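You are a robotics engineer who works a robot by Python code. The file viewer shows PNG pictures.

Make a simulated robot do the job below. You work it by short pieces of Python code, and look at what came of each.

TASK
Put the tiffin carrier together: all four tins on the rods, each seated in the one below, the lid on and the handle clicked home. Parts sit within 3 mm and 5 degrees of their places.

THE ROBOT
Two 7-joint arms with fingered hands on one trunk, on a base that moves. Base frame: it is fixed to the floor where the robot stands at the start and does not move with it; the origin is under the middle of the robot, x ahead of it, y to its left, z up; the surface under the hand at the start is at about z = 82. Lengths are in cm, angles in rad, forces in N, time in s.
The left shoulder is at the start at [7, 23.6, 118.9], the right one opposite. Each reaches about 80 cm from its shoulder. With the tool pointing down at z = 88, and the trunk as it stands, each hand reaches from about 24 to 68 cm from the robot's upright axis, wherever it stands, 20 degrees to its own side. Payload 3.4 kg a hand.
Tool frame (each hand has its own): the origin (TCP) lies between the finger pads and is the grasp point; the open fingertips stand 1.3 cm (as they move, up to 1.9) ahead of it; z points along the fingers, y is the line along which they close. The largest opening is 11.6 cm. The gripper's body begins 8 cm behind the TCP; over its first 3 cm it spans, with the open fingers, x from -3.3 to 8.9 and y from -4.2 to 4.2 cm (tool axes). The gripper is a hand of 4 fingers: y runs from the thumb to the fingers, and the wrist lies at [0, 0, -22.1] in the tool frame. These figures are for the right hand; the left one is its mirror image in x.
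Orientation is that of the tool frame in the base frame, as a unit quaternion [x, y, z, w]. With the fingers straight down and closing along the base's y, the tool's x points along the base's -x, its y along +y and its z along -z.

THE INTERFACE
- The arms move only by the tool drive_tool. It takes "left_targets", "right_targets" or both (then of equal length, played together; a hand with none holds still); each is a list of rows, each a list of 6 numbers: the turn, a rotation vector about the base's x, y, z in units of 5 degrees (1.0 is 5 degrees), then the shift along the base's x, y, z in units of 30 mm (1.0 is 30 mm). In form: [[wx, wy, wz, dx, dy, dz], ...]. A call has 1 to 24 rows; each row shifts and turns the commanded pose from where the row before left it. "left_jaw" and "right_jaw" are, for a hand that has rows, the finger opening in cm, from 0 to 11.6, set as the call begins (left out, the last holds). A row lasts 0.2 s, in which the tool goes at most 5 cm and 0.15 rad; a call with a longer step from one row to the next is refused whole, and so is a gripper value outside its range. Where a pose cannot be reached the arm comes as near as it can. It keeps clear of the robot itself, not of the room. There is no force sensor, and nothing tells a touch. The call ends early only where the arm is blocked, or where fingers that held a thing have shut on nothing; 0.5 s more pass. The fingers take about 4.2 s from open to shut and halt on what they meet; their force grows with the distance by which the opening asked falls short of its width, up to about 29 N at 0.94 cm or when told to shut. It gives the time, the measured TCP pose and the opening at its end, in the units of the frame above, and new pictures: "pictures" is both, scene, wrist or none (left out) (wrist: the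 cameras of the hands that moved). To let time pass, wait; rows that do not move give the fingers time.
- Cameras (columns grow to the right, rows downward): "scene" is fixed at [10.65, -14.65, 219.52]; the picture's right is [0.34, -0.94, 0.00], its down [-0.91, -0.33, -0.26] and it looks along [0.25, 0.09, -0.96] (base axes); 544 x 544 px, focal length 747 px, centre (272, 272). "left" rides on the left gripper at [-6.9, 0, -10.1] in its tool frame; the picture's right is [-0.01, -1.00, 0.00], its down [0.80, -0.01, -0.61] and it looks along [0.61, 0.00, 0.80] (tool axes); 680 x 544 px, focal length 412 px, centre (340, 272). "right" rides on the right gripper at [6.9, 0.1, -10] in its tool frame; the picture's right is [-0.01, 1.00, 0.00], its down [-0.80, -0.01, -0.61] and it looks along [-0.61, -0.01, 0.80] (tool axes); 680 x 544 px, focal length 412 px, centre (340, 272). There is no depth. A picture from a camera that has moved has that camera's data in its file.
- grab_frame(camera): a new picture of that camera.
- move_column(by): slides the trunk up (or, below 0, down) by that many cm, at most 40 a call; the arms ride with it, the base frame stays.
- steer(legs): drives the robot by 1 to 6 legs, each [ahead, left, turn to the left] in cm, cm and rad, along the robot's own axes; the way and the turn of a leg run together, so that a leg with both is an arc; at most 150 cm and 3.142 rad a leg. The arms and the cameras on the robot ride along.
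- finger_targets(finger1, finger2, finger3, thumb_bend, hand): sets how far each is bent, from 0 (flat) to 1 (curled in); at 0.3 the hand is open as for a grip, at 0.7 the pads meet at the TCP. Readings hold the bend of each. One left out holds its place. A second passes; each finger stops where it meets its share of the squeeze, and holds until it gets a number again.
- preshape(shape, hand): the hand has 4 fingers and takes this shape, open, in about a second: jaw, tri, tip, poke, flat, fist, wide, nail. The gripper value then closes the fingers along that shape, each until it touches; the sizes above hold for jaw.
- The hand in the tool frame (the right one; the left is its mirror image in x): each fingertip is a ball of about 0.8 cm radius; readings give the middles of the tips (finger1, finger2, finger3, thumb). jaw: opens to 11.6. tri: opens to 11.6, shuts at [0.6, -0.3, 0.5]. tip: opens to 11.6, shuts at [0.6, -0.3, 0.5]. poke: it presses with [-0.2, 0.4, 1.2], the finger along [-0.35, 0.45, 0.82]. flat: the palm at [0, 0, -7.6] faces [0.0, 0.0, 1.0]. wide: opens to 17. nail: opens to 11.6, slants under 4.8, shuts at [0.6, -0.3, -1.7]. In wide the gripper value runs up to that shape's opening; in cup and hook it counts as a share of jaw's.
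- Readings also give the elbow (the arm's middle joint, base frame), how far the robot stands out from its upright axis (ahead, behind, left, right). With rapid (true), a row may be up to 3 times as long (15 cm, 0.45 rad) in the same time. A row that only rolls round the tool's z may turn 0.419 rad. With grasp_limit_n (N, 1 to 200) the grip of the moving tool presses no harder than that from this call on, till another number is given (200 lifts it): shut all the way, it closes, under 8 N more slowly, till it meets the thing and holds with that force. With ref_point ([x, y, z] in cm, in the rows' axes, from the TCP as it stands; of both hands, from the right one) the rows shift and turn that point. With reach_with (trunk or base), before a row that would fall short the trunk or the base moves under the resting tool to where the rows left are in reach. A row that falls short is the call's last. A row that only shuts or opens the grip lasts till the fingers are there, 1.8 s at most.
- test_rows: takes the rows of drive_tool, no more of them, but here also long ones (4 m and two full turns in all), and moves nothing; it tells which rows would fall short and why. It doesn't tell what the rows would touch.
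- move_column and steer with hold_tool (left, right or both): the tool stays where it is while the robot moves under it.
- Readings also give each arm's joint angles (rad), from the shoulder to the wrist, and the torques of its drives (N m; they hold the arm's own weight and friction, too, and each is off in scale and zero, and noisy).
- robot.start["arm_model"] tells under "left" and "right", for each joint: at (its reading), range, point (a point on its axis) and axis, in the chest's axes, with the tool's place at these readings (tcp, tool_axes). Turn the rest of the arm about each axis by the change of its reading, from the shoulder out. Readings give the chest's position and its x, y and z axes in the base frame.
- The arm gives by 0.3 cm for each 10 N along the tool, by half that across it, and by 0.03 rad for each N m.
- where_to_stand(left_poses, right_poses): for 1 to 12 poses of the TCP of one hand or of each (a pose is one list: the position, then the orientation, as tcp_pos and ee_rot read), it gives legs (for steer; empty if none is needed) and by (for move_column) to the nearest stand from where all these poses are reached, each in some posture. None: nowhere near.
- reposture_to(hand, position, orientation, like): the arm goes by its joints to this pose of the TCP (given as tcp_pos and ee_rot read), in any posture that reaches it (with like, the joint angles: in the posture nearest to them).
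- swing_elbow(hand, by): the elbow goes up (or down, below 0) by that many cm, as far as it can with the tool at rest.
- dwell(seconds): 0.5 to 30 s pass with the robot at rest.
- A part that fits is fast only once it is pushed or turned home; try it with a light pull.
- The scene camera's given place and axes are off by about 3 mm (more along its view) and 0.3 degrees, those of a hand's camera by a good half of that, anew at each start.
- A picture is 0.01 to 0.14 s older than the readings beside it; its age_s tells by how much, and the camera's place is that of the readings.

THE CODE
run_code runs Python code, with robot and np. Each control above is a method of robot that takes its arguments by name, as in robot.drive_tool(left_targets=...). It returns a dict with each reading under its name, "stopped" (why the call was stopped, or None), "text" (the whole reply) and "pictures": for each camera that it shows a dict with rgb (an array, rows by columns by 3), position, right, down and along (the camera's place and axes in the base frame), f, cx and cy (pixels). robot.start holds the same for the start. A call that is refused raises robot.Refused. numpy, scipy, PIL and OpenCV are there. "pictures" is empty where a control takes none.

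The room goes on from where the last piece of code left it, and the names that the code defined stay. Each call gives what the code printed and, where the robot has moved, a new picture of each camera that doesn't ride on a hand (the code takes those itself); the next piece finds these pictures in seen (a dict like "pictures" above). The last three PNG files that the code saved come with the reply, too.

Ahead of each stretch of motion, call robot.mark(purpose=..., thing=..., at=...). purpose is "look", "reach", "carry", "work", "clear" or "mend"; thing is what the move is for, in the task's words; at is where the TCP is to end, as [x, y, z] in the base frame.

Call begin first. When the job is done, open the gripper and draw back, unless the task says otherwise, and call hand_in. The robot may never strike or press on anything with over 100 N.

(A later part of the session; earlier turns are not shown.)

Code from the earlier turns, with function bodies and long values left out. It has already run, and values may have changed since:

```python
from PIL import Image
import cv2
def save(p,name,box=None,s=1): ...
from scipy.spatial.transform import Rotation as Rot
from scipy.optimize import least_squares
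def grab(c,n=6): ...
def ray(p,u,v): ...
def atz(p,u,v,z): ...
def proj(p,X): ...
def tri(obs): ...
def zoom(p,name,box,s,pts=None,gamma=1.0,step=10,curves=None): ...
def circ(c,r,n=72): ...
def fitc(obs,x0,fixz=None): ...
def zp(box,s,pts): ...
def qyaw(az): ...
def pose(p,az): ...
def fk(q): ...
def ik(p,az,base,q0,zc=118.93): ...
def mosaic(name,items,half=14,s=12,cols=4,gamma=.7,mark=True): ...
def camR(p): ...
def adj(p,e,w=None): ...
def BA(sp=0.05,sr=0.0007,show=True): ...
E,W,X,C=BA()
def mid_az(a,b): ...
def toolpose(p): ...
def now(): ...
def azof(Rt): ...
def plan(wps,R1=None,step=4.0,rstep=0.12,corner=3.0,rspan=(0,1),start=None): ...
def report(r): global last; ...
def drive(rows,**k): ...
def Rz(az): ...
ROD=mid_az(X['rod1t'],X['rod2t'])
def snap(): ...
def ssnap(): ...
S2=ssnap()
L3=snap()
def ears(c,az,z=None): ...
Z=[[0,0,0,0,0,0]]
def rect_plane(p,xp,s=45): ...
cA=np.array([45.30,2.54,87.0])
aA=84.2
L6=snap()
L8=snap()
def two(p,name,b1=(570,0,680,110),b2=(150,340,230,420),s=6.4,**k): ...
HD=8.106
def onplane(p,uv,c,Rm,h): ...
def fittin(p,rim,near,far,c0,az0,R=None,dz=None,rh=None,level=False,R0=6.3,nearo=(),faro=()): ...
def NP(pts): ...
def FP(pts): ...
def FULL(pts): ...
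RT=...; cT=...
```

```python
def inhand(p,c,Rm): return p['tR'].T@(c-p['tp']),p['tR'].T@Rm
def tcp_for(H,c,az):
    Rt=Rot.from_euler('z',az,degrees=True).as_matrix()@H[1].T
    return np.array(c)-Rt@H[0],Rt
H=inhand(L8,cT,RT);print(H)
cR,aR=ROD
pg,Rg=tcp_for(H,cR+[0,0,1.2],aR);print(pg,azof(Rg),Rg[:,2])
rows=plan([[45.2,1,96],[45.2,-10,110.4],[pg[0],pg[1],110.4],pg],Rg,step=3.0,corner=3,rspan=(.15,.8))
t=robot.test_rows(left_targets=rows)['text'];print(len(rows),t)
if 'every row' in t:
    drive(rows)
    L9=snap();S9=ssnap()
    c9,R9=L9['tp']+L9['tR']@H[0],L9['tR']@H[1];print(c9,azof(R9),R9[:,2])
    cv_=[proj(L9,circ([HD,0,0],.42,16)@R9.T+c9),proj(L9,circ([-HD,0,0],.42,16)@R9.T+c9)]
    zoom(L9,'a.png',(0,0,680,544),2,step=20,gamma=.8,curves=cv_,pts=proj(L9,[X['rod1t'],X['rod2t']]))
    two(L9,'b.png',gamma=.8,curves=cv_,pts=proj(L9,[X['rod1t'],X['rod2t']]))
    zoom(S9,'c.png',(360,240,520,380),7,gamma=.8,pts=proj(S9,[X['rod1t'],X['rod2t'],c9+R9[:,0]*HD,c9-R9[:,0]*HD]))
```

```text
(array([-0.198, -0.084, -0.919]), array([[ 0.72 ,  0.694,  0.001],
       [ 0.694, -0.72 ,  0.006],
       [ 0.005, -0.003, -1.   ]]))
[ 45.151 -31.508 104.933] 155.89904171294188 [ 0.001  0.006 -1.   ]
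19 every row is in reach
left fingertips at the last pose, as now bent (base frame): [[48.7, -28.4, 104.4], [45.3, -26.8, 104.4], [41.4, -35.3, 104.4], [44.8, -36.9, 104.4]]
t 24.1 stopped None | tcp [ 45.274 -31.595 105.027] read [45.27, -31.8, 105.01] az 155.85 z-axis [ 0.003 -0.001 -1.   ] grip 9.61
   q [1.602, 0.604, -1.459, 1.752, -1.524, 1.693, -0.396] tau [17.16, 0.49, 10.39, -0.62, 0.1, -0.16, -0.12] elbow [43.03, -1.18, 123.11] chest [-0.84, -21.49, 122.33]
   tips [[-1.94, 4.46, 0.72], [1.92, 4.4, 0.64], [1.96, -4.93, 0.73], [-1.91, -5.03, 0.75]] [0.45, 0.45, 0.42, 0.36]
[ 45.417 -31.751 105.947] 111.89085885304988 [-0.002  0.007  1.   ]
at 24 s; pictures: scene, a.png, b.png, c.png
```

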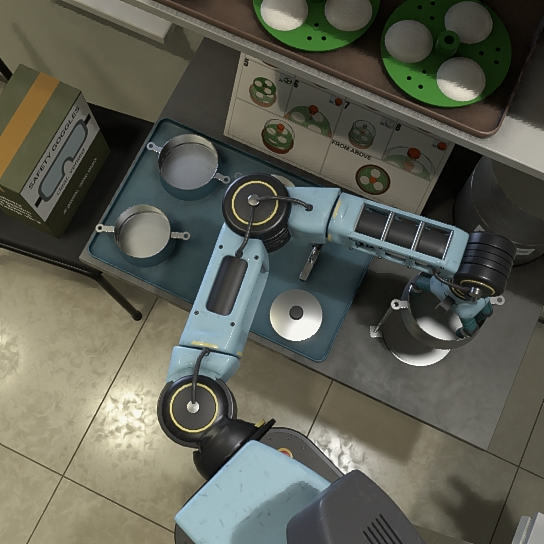

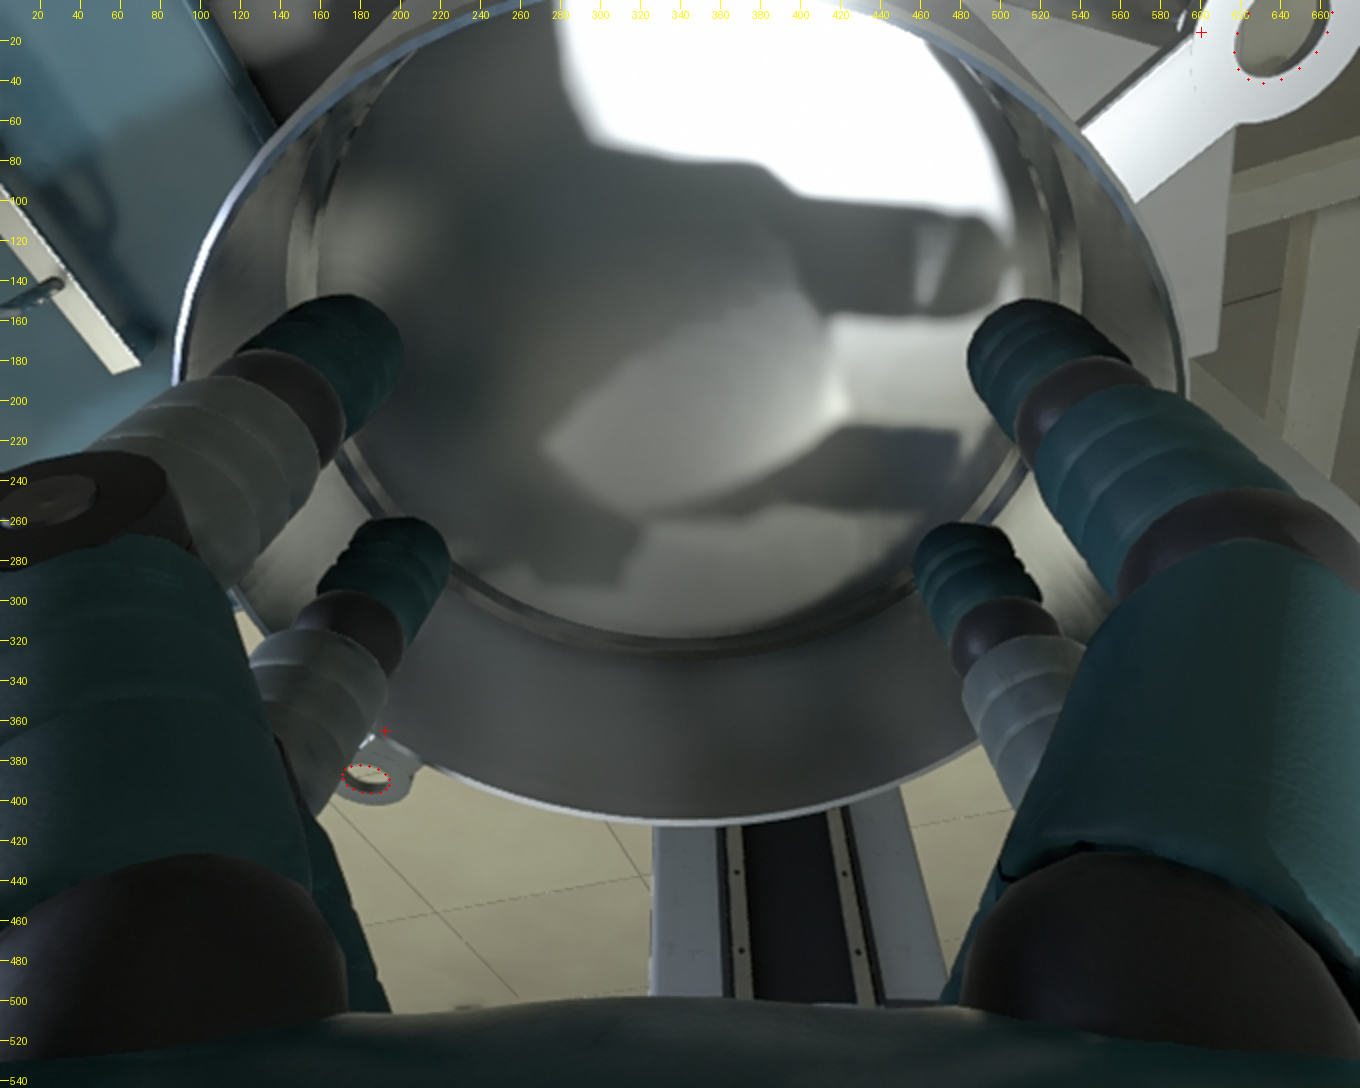

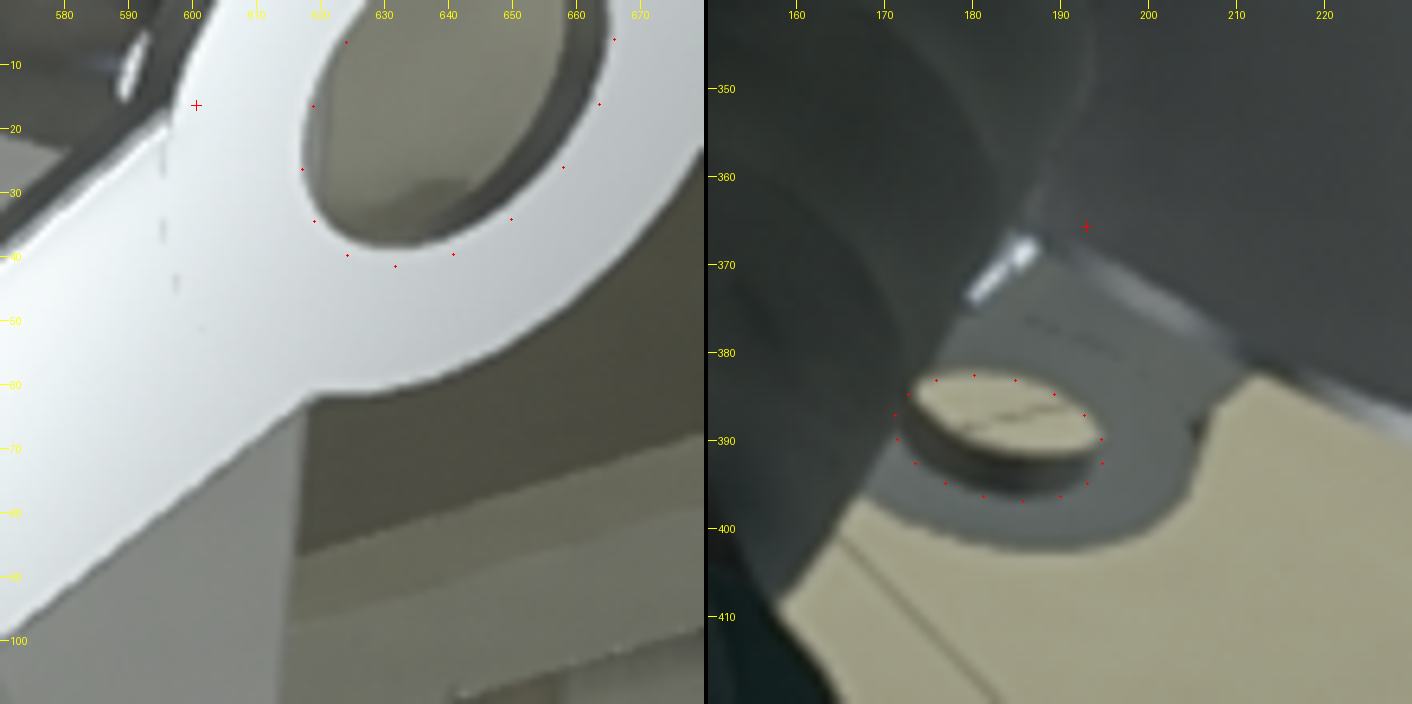

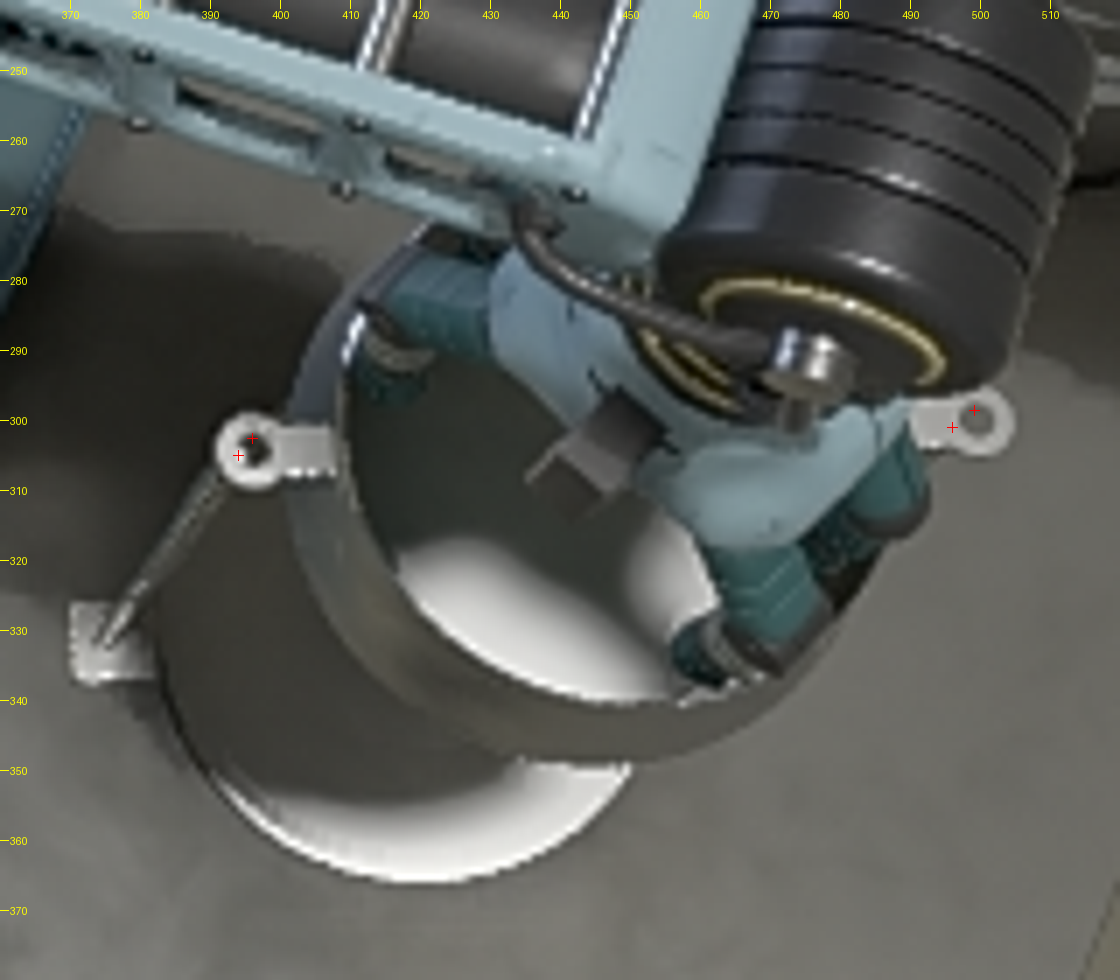

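```python
def rodcurves(p,top):
    cs=[proj(p,circ(top,.17,12)),proj(p,circ(top-[0,0,.5],.3,24))]
    d=(top-p['position'])*[1,1,0];d/=np.linalg.norm(d);n=np.array([-d[1],d[0],0])*.3
    for s in (1,-1): cs.append(proj(p,[top+s*n-[0,0,h] for h in np.arange(.5,22,.5)]))
    return cs
zoom(L9,'a.png',(440,0,680,90),6,gamma=.55,curves=rodcurves(L9,X['rod2t']))
mosaic('b.png',[(S9,396,304.4),(S9,499.6,300.1),(S2,394.2,304.9),(S2,495.8,301.2)],half=9,s=19)
for z in (105.7,105.95): print(atz(S9,396,304.4,z)-X['rod1t'],atz(S9,499.6,300.1,z)-X['rod2t'])
zoom(L9,'c.png',(0,120,120,220),8,gamma=.8,pts=proj(L9,[X['bar_n_l'],X['bar_n_r']]))
```

```text
[-0.092 -0.173  1.046] [ 0.004 -0.257  1.051]
[-0.161 -0.152  1.296] [-0.079 -0.203  1.301]
at 24 s; pictures: a.png, b.png, c.png
```

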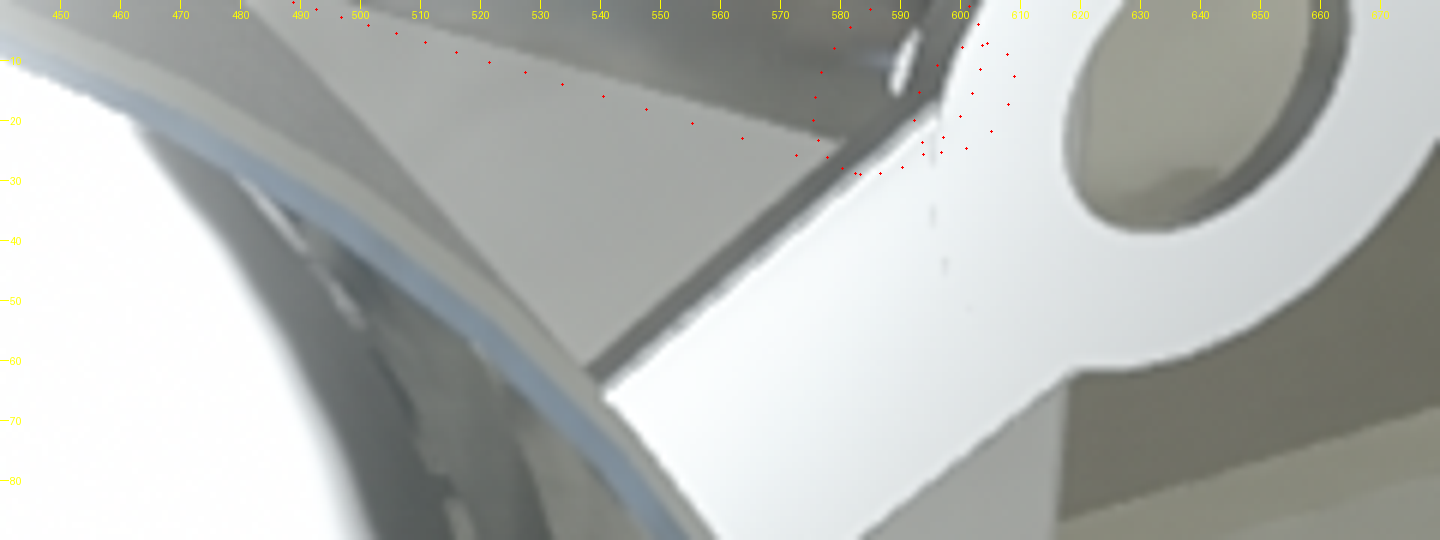

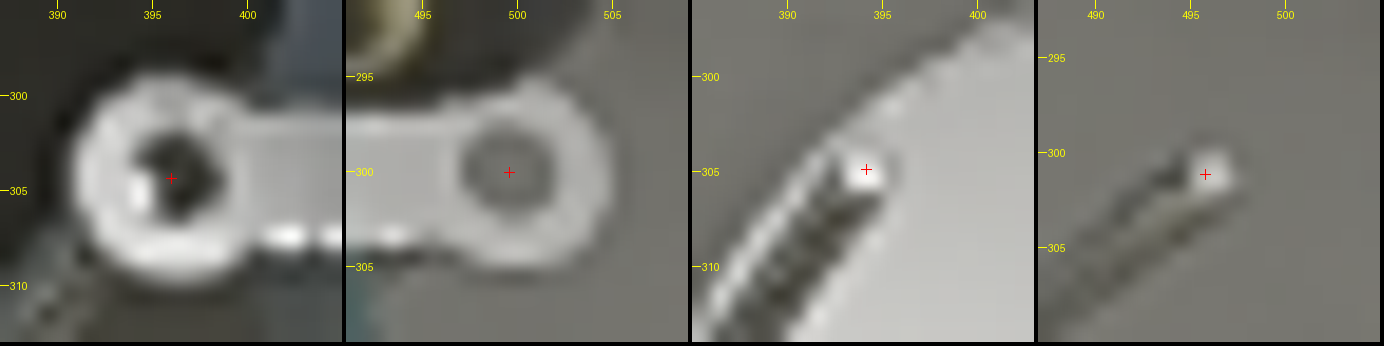

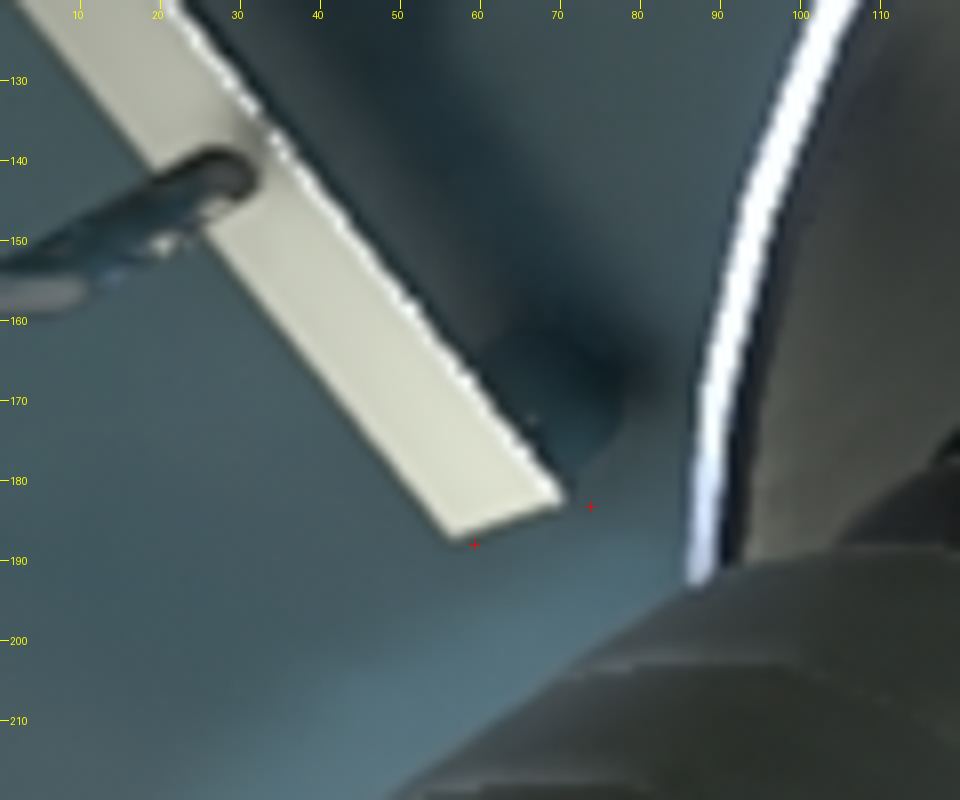

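```python
def nudge(dx,dy,dz,daz=0,n=2,**k):
    return drive([[0,0,daz/5/n,dx/3/n,dy/3/n,dz/3/n]]*n,**k)
nudge(.105,.185,-.75,-.22)
def look(H=None):
    global Ln,Sn
    Ln=snap();Sn=ssnap()
    a=zoom(Ln,None,(520,0,680,90),4.4,gamma=.7);b=zoom(Ln,None,(130,345,240,420),5.3,gamma=.7)
    o=Image.new('RGB',(1300,1010));o.paste(a,(0,0));o.paste(b,(710,0))
    for i,k in enumerate(['rod1t','rod2t']):
        u,v=proj(Sn,X[k]);bx=(int(u)-13,int(v)-15,int(u)+17,int(v)+15)
        o.paste(zoom(Sn,None,bx,20,pts=[(u,v)],gamma=.8,step=5),(i*650,405));print('scene box',bx,'at',i*650,405)
    o.save('a.png')
look()
```

```text
t 25.2 stopped None | tcp [ 45.347 -31.491 104.303] read [45.29, -31.54, 104.28] az 155.88 z-axis [ 0.004 -0.001 -1.   ] grip 9.4
   q [1.59, 0.613, -1.466, 1.761, -1.538, 1.679, -0.398] tau [17.42, 0.39, 10.55, -0.87, 0.08, -0.08, -0.02] elbow [42.81, -1.06, 123.17] chest [-0.84, -21.48, 122.33]
   tips [[-1.94, 4.46, 0.72], [1.92, 4.4, 0.64], [1.96, -4.93, 0.73], [-1.9, -4.89, 0.63]] [0.45, 0.45, 0.42, 0.37]
scene box (381, 290, 411, 320) at 0 405
scene box (483, 286, 513, 316) at 650 405
at 25 s; pictures: scene, a.png
```

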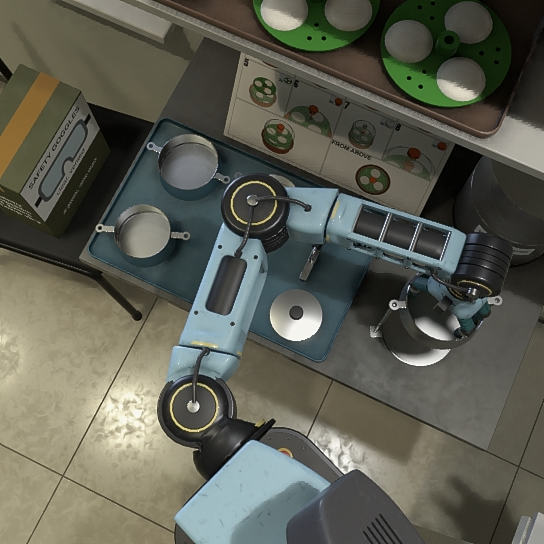

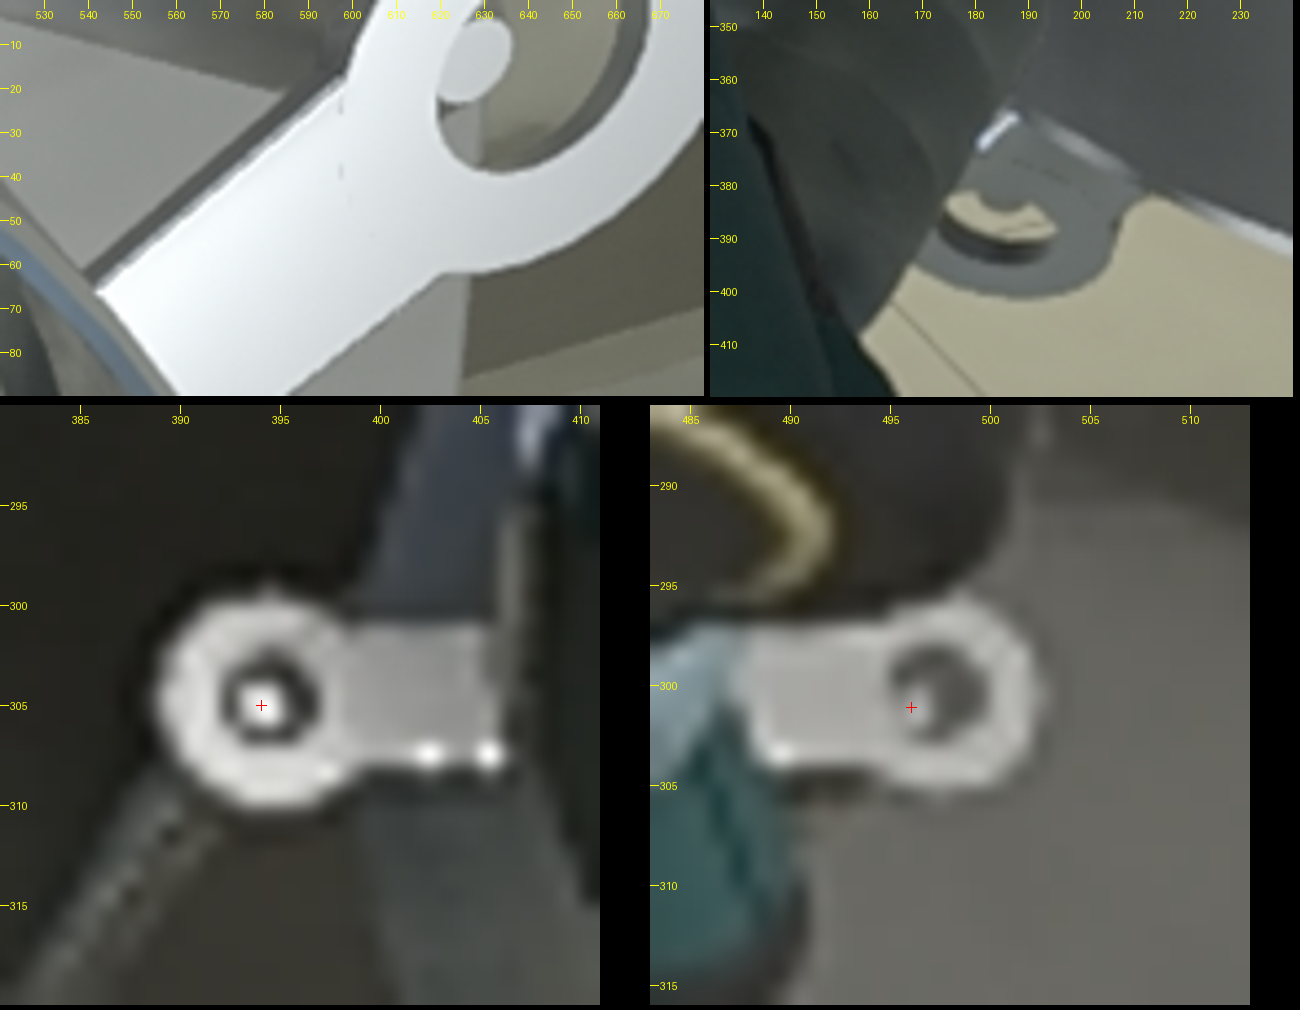

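```python
nudge(0,0,-1.8,0,n=3)
look()
```

```text
t 26.4 stopped None | tcp [ 45.361 -31.455 102.519] read [45.45, -31.54, 102.44] az 155.41 z-axis [-0.    -0.001 -1.   ] grip 9.38
   q [1.56, 0.618, -1.485, 1.768, -1.566, 1.649, -0.408] tau [17.56, -0.38, 10.4, -0.42, 0.12, -0.12, -0.03] elbow [42.82, -1.25, 121.98] chest [-0.83, -21.48, 122.33]
   tips [[-1.94, 4.46, 0.72], [1.92, 4.4, 0.64], [1.96, -4.93, 0.73], [-1.9, -4.89, 0.63]] [0.45, 0.45, 0.42, 0.37]
scene box (381, 290, 411, 320) at 0 405
scene box (483, 286, 513, 316) at 650 405
at 26 s; pictures: scene, a.png
```

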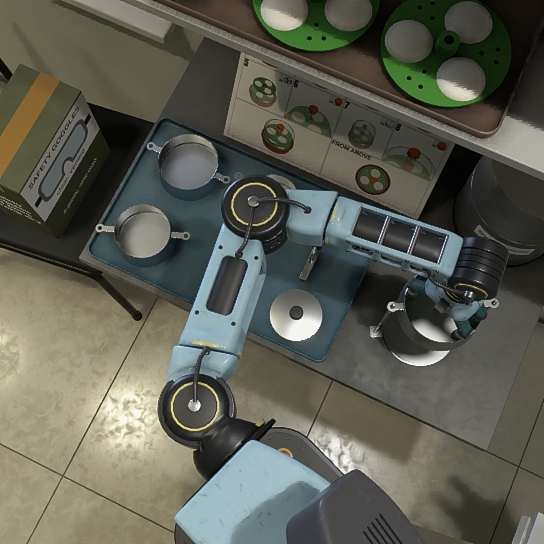

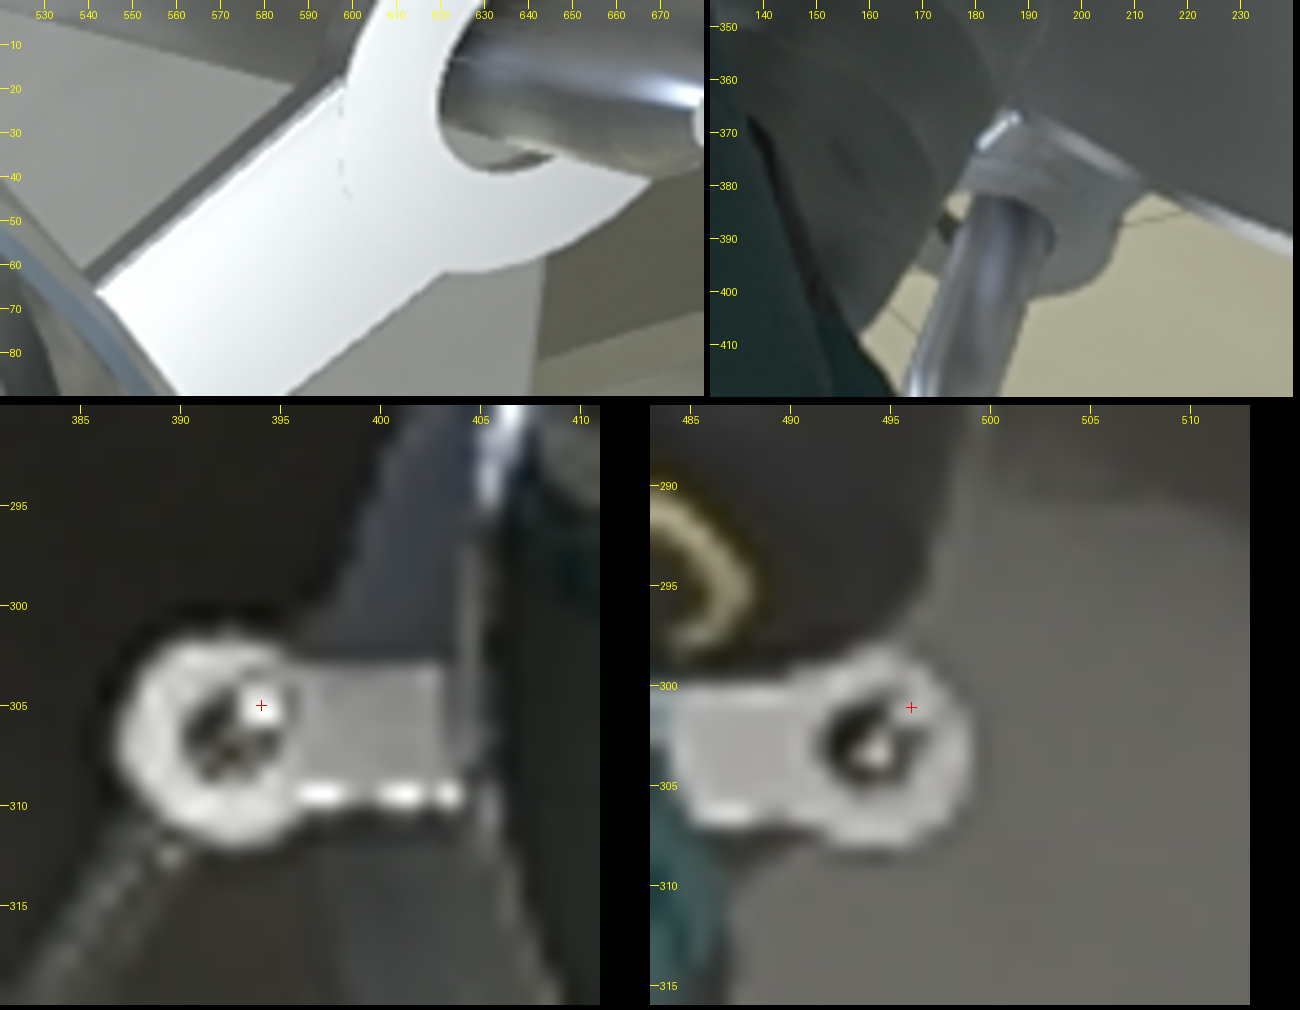

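```python
def down(dz,step=1.3,dx=0,dy=0,daz=0,**k):
    return drive(plan([[dx,dy,-dz]],Rot.from_euler('z',daz,degrees=True).as_matrix(),step=step,start=(np.zeros(3),np.eye(3))),**k)
down(15.3)
look()
zoom(Ln,'b.png',(0,0,680,544),2,step=20,gamma=.7)
zoom(Sn,'c.png',(350,240,520,380),7,gamma=.7,pts=proj(Sn,[X['rod1t'],X['rod2t'],X['tab1a']]))
```

```text
t 29.7 stopped None | tcp [ 45.346 -31.516  87.196] read [45.29, -31.51, 87.23] az 155.40 z-axis [ 0.001 -0.002 -1.   ] grip 9.43
   q [1.312, 0.578, -1.644, 1.669, -1.813, 1.381, -0.435] tau [16.94, -0.48, 10.12, -0.22, 0.02, -0.11, -0.01] elbow [42.15, -1.63, 115.83] chest [-0.83, -21.48, 122.33]
   tips [[-1.94, 4.46, 0.72], [1.92, 4.4, 0.64], [1.96, -4.93, 0.73], [-1.9, -4.89, 0.63]] [0.45, 0.45, 0.42, 0.37]
scene box (381, 290, 411, 320) at 0 405
scene box (483, 286, 513, 316) at 650 405
at 30 s; pictures: scene, a.png, b.png, c.png
```

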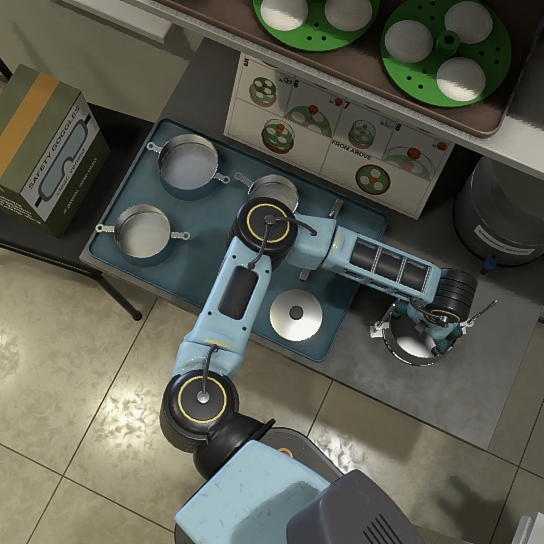

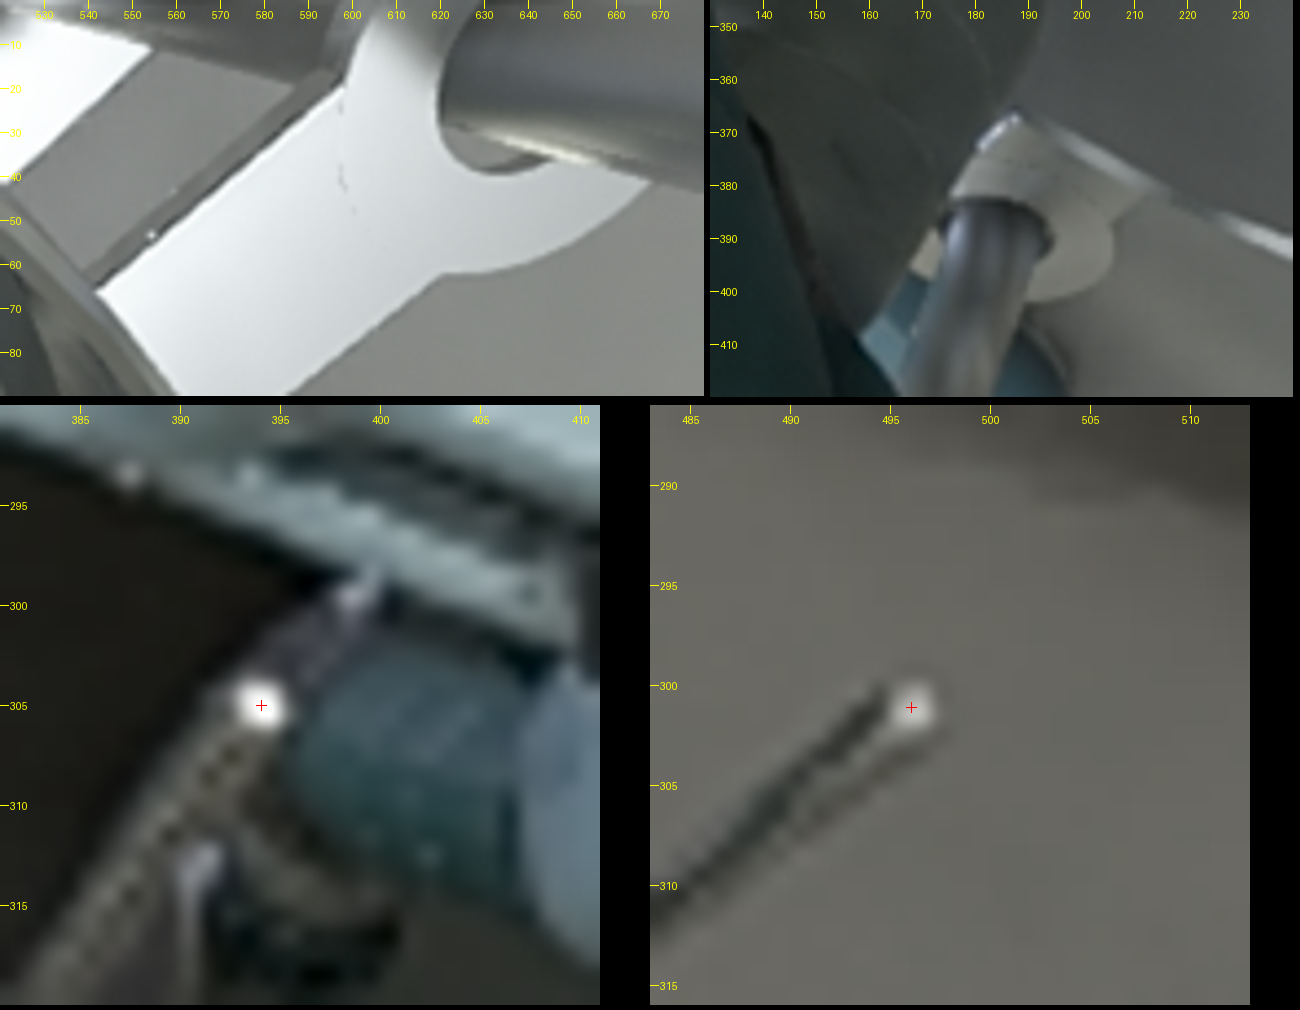

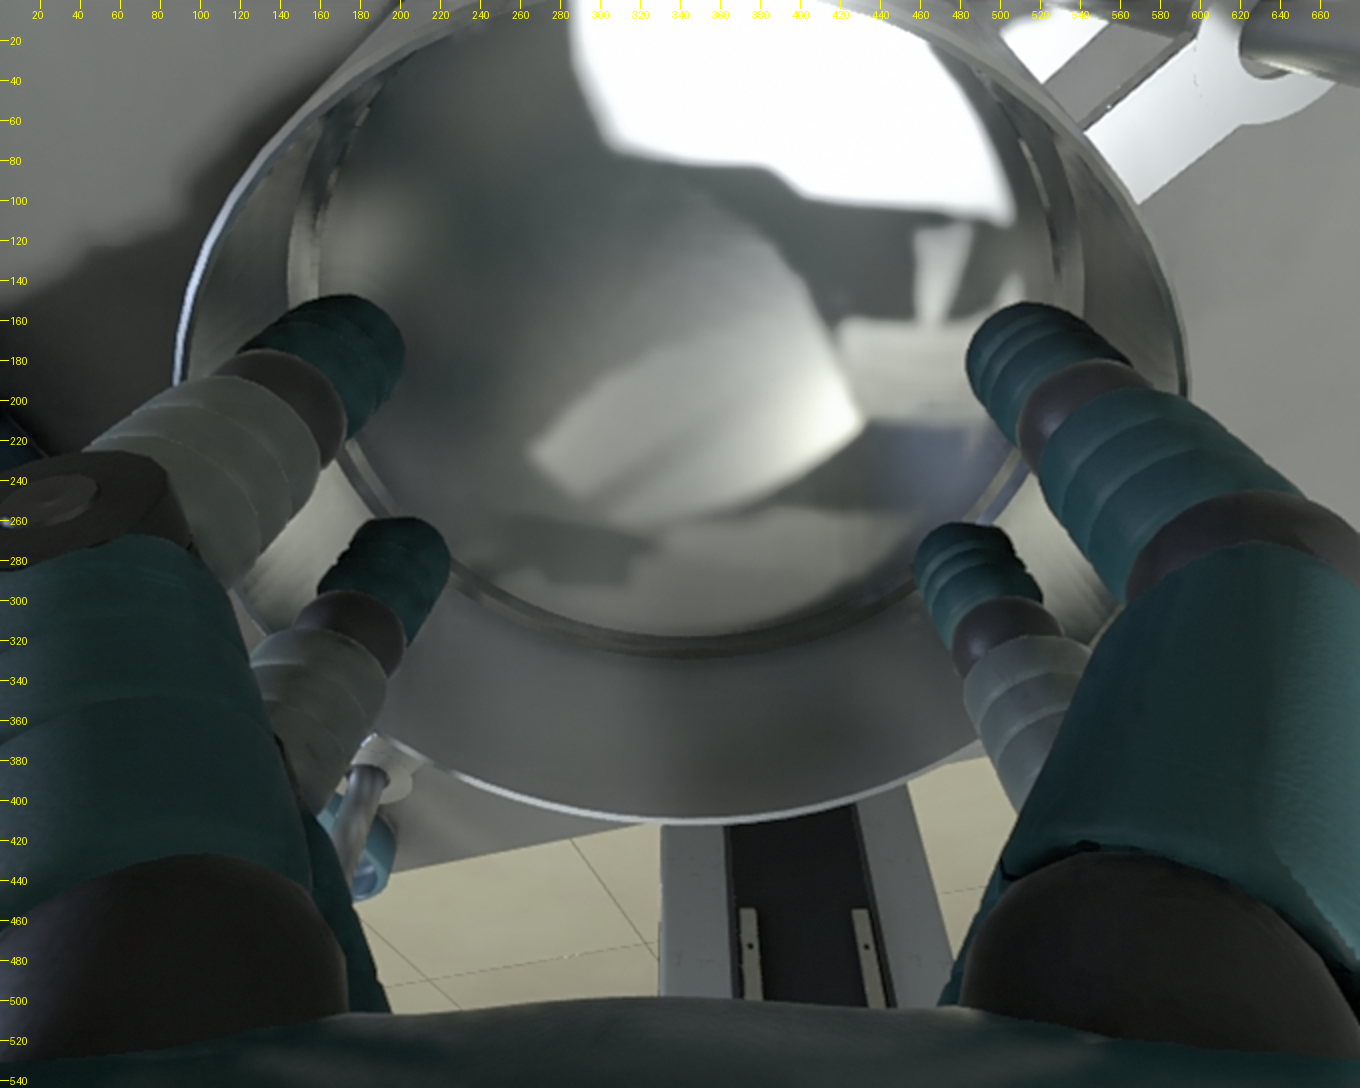

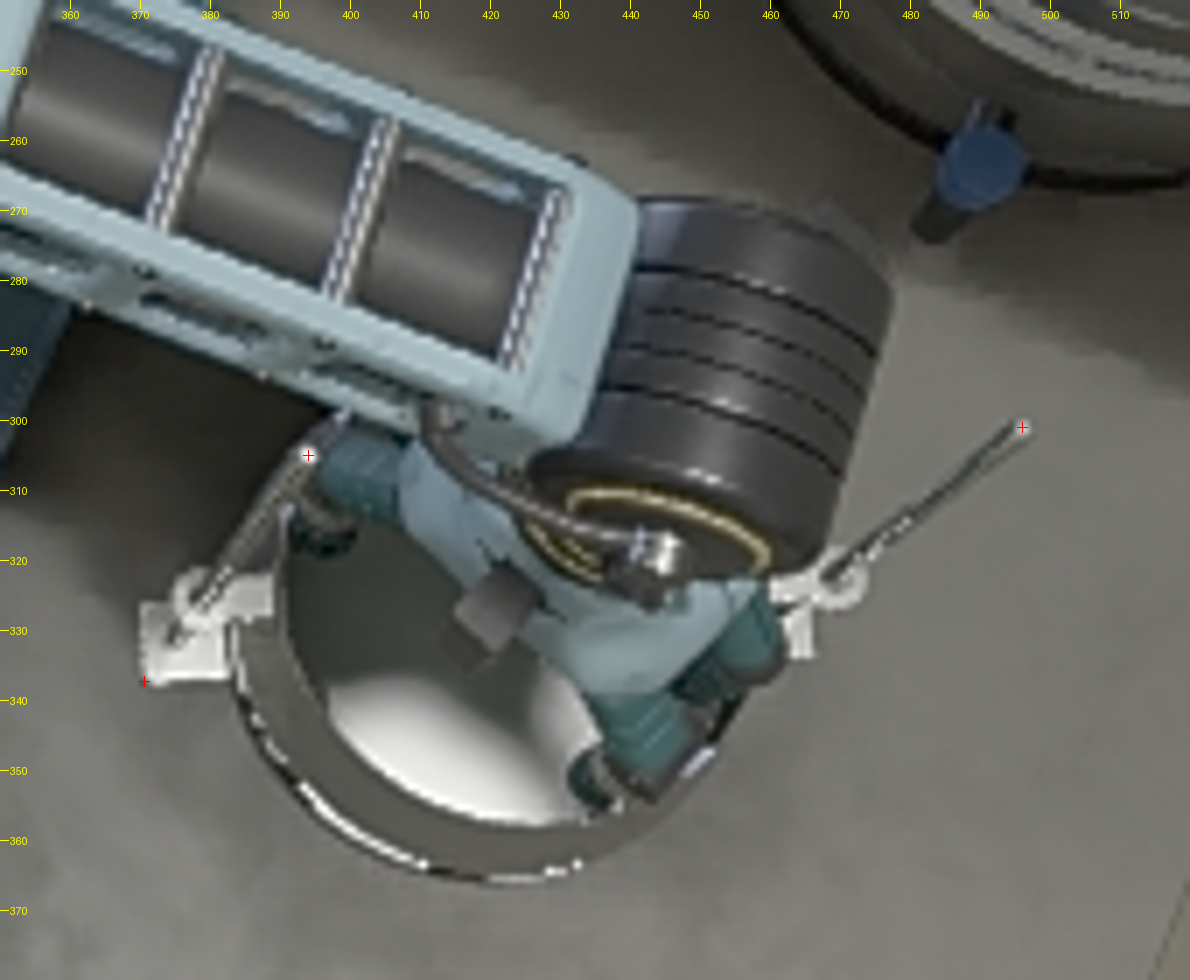

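```python
Lp=Ln
down(1.15,step=.5)
look()
def shift(a,b,box):
    x0,y0,x1,y1=box
    A=a['rgb'][y0:y1,x0:x1].mean(2).astype(np.float32);B=b['rgb'][y0-12:y1+12,x0-12:x1+12].mean(2).astype(np.float32)
    m=cv2.matchTemplate(B,A,cv2.TM_CCOEFF_NORMED);_,s,_,l=cv2.minMaxLoc(m);return l[0]-12,l[1]-12,round(s,2)
print(shift(Lp,Ln,(530,40,640,110)),shift(Lp,Ln,(190,365,260,410)))
zoom(Sn,'c.png',(350,280,490,380),9,gamma=.7,pts=proj(Sn,[X['rod1t'],X['rod2t'],X['tab1a']]))
```

```text
t 30.8 stopped None | tcp [ 45.215 -31.446  86.112] read [45.41, -31.54, 86.17] az 155.49 z-axis [-0. -0. -1.] grip 9.43
   q [1.319, 0.567, -1.682, 1.653, -1.81, 1.346, -0.433] tau [16.15, -0.19, 8.43, 0.04, 0.24, -0.37, 0.11] elbow [42.06, -2.15, 115.76] chest [-0.89, -21.42, 122.27]
   tips [[-1.94, 4.46, 0.72], [1.92, 4.4, 0.64], [1.96, -4.93, 0.73], [-1.9, -4.89, 0.63]] [0.45, 0.45, 0.42, 0.37]
scene box (381, 290, 411, 320) at 0 405
scene box (483, 286, 513, 316) at 650 405
(0, 0, 0.99) (0, 0, 0.96)
at 31 s; pictures: scene, a.png, c.png
```

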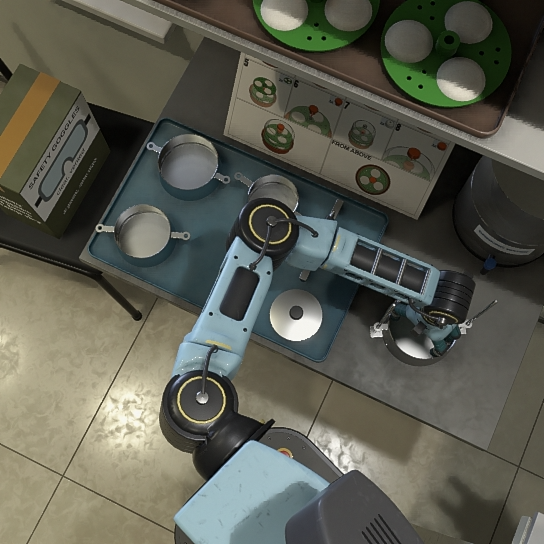

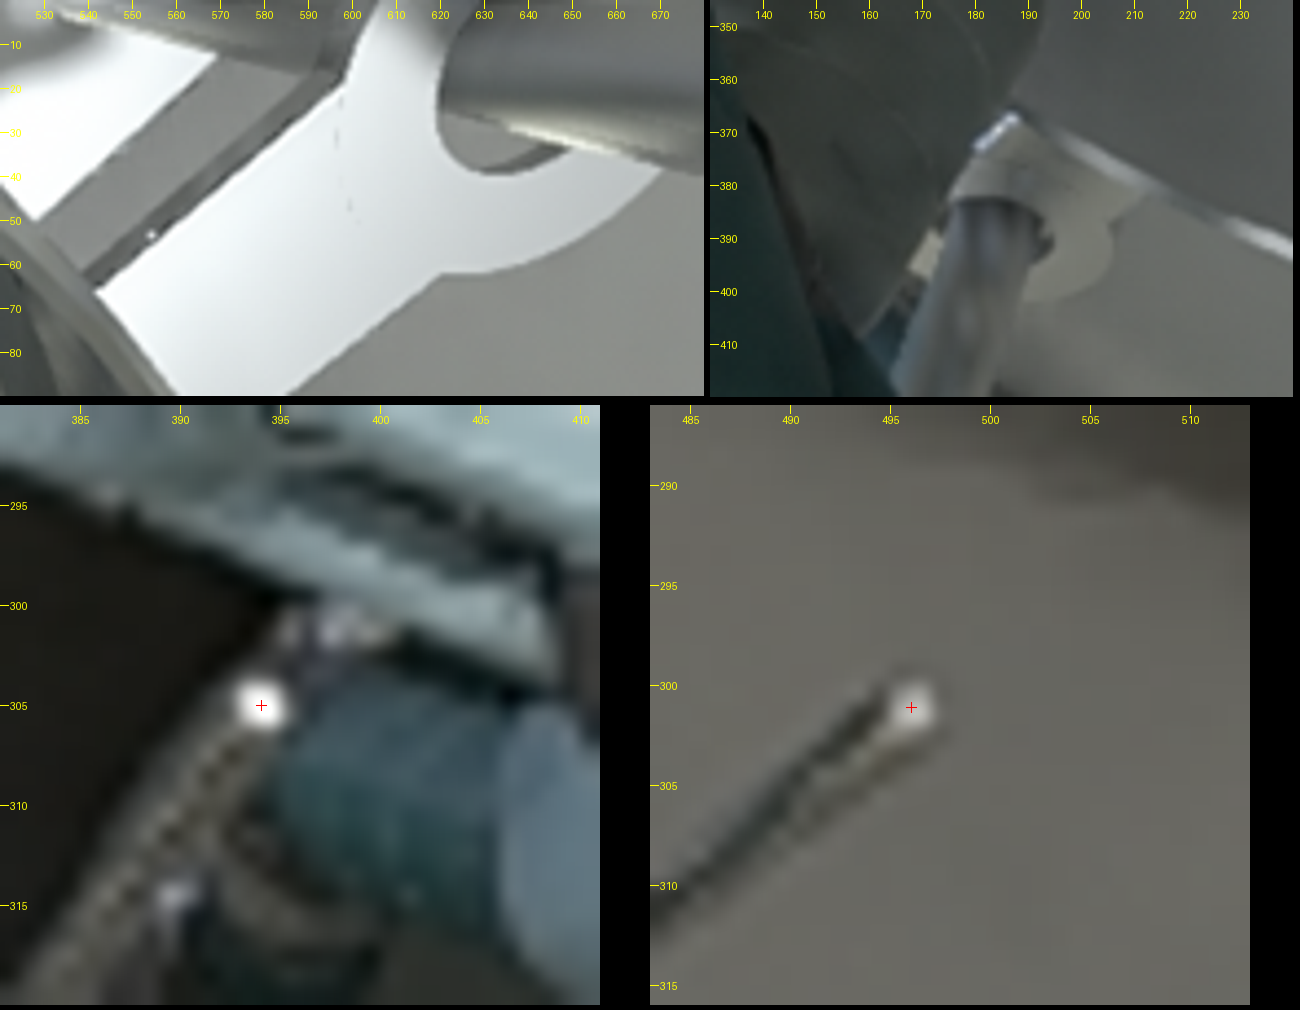

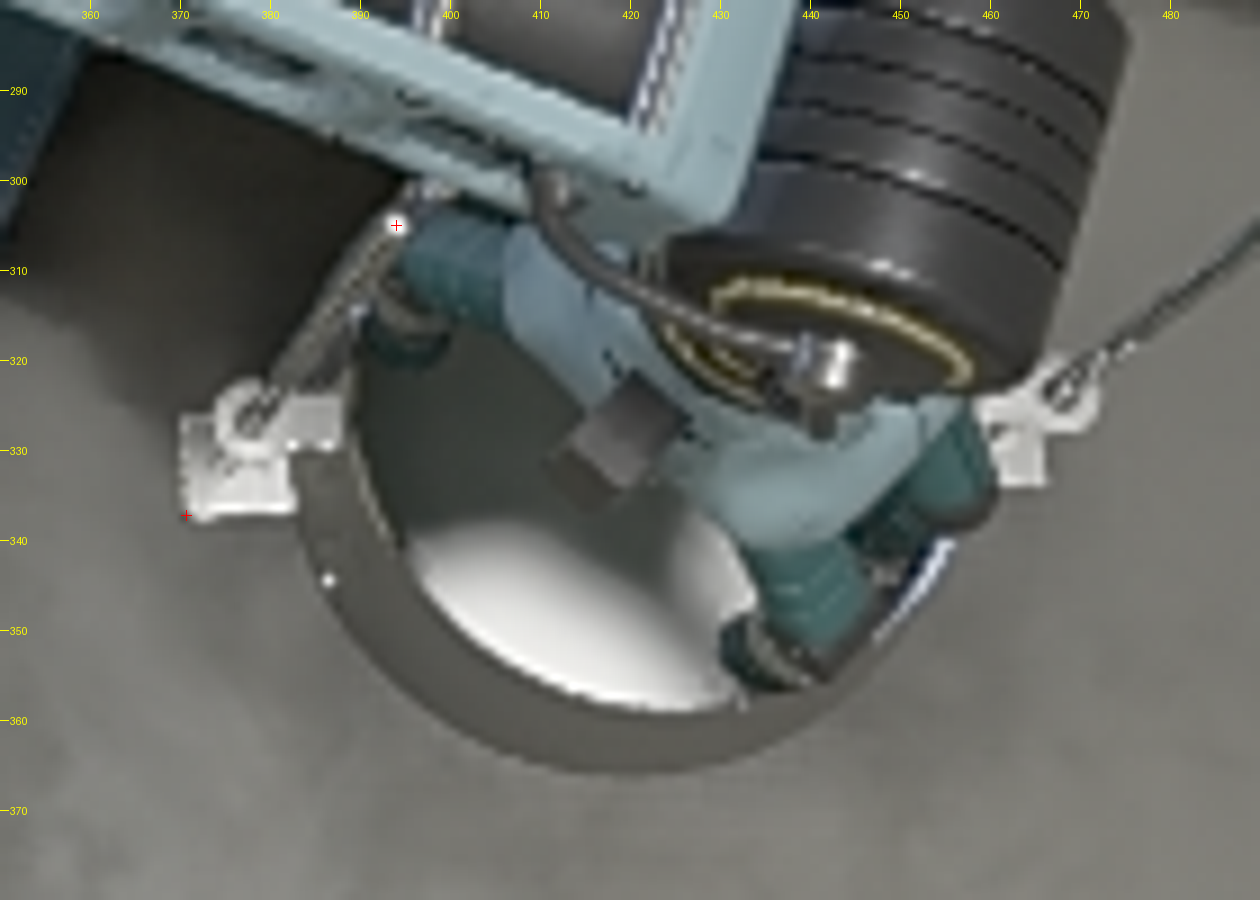

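```python
robot.mark(purpose="clear",thing="largest tin",at=[45.3,-31.5,108.5])
Lp=Ln
drive(Z,left_jaw=5.6)
look()
print(shift(Lp,Ln,(530,40,640,110)),shift(Lp,Ln,(195,375,260,410)))
zoom(Ln,'b.png',(0,0,680,544),2,step=20,gamma=.7,curves=[proj(Ln,circ([cR[0],cR[1],87.57],6.28))])
rect_plane(Ln,1.9).save('c.png')
LA=Ln
```

```text
t 33.2 stopped None | tcp [ 45.265 -31.337  86.151] read [45.32, -31.5, 86.17] az 155.39 z-axis [ 0.    -0.003 -1.   ] grip 5.53
   q [1.318, 0.571, -1.682, 1.655, -1.812, 1.344, -0.435] tau [16.03, -0.39, 9.09, -0.24, 0.06, -0.13, -0.13] elbow [41.95, -1.79, 115.64] chest [-0.87, -21.47, 122.26]
   tips [[-1.9, 3.6, 0.5], [1.88, 3.61, 0.35], [1.87, -3.53, 0.34], [-1.86, -3.57, 0.42]] [0.51, 0.51, 0.51, 0.51]
scene box (381, 290, 411, 320) at 0 405
scene box (483, 286, 513, 316) at 650 405
(0, -2, 0.96) (1, 1, 0.97)
at 33 s; pictures: scene, a.png, b.png, c.png
```

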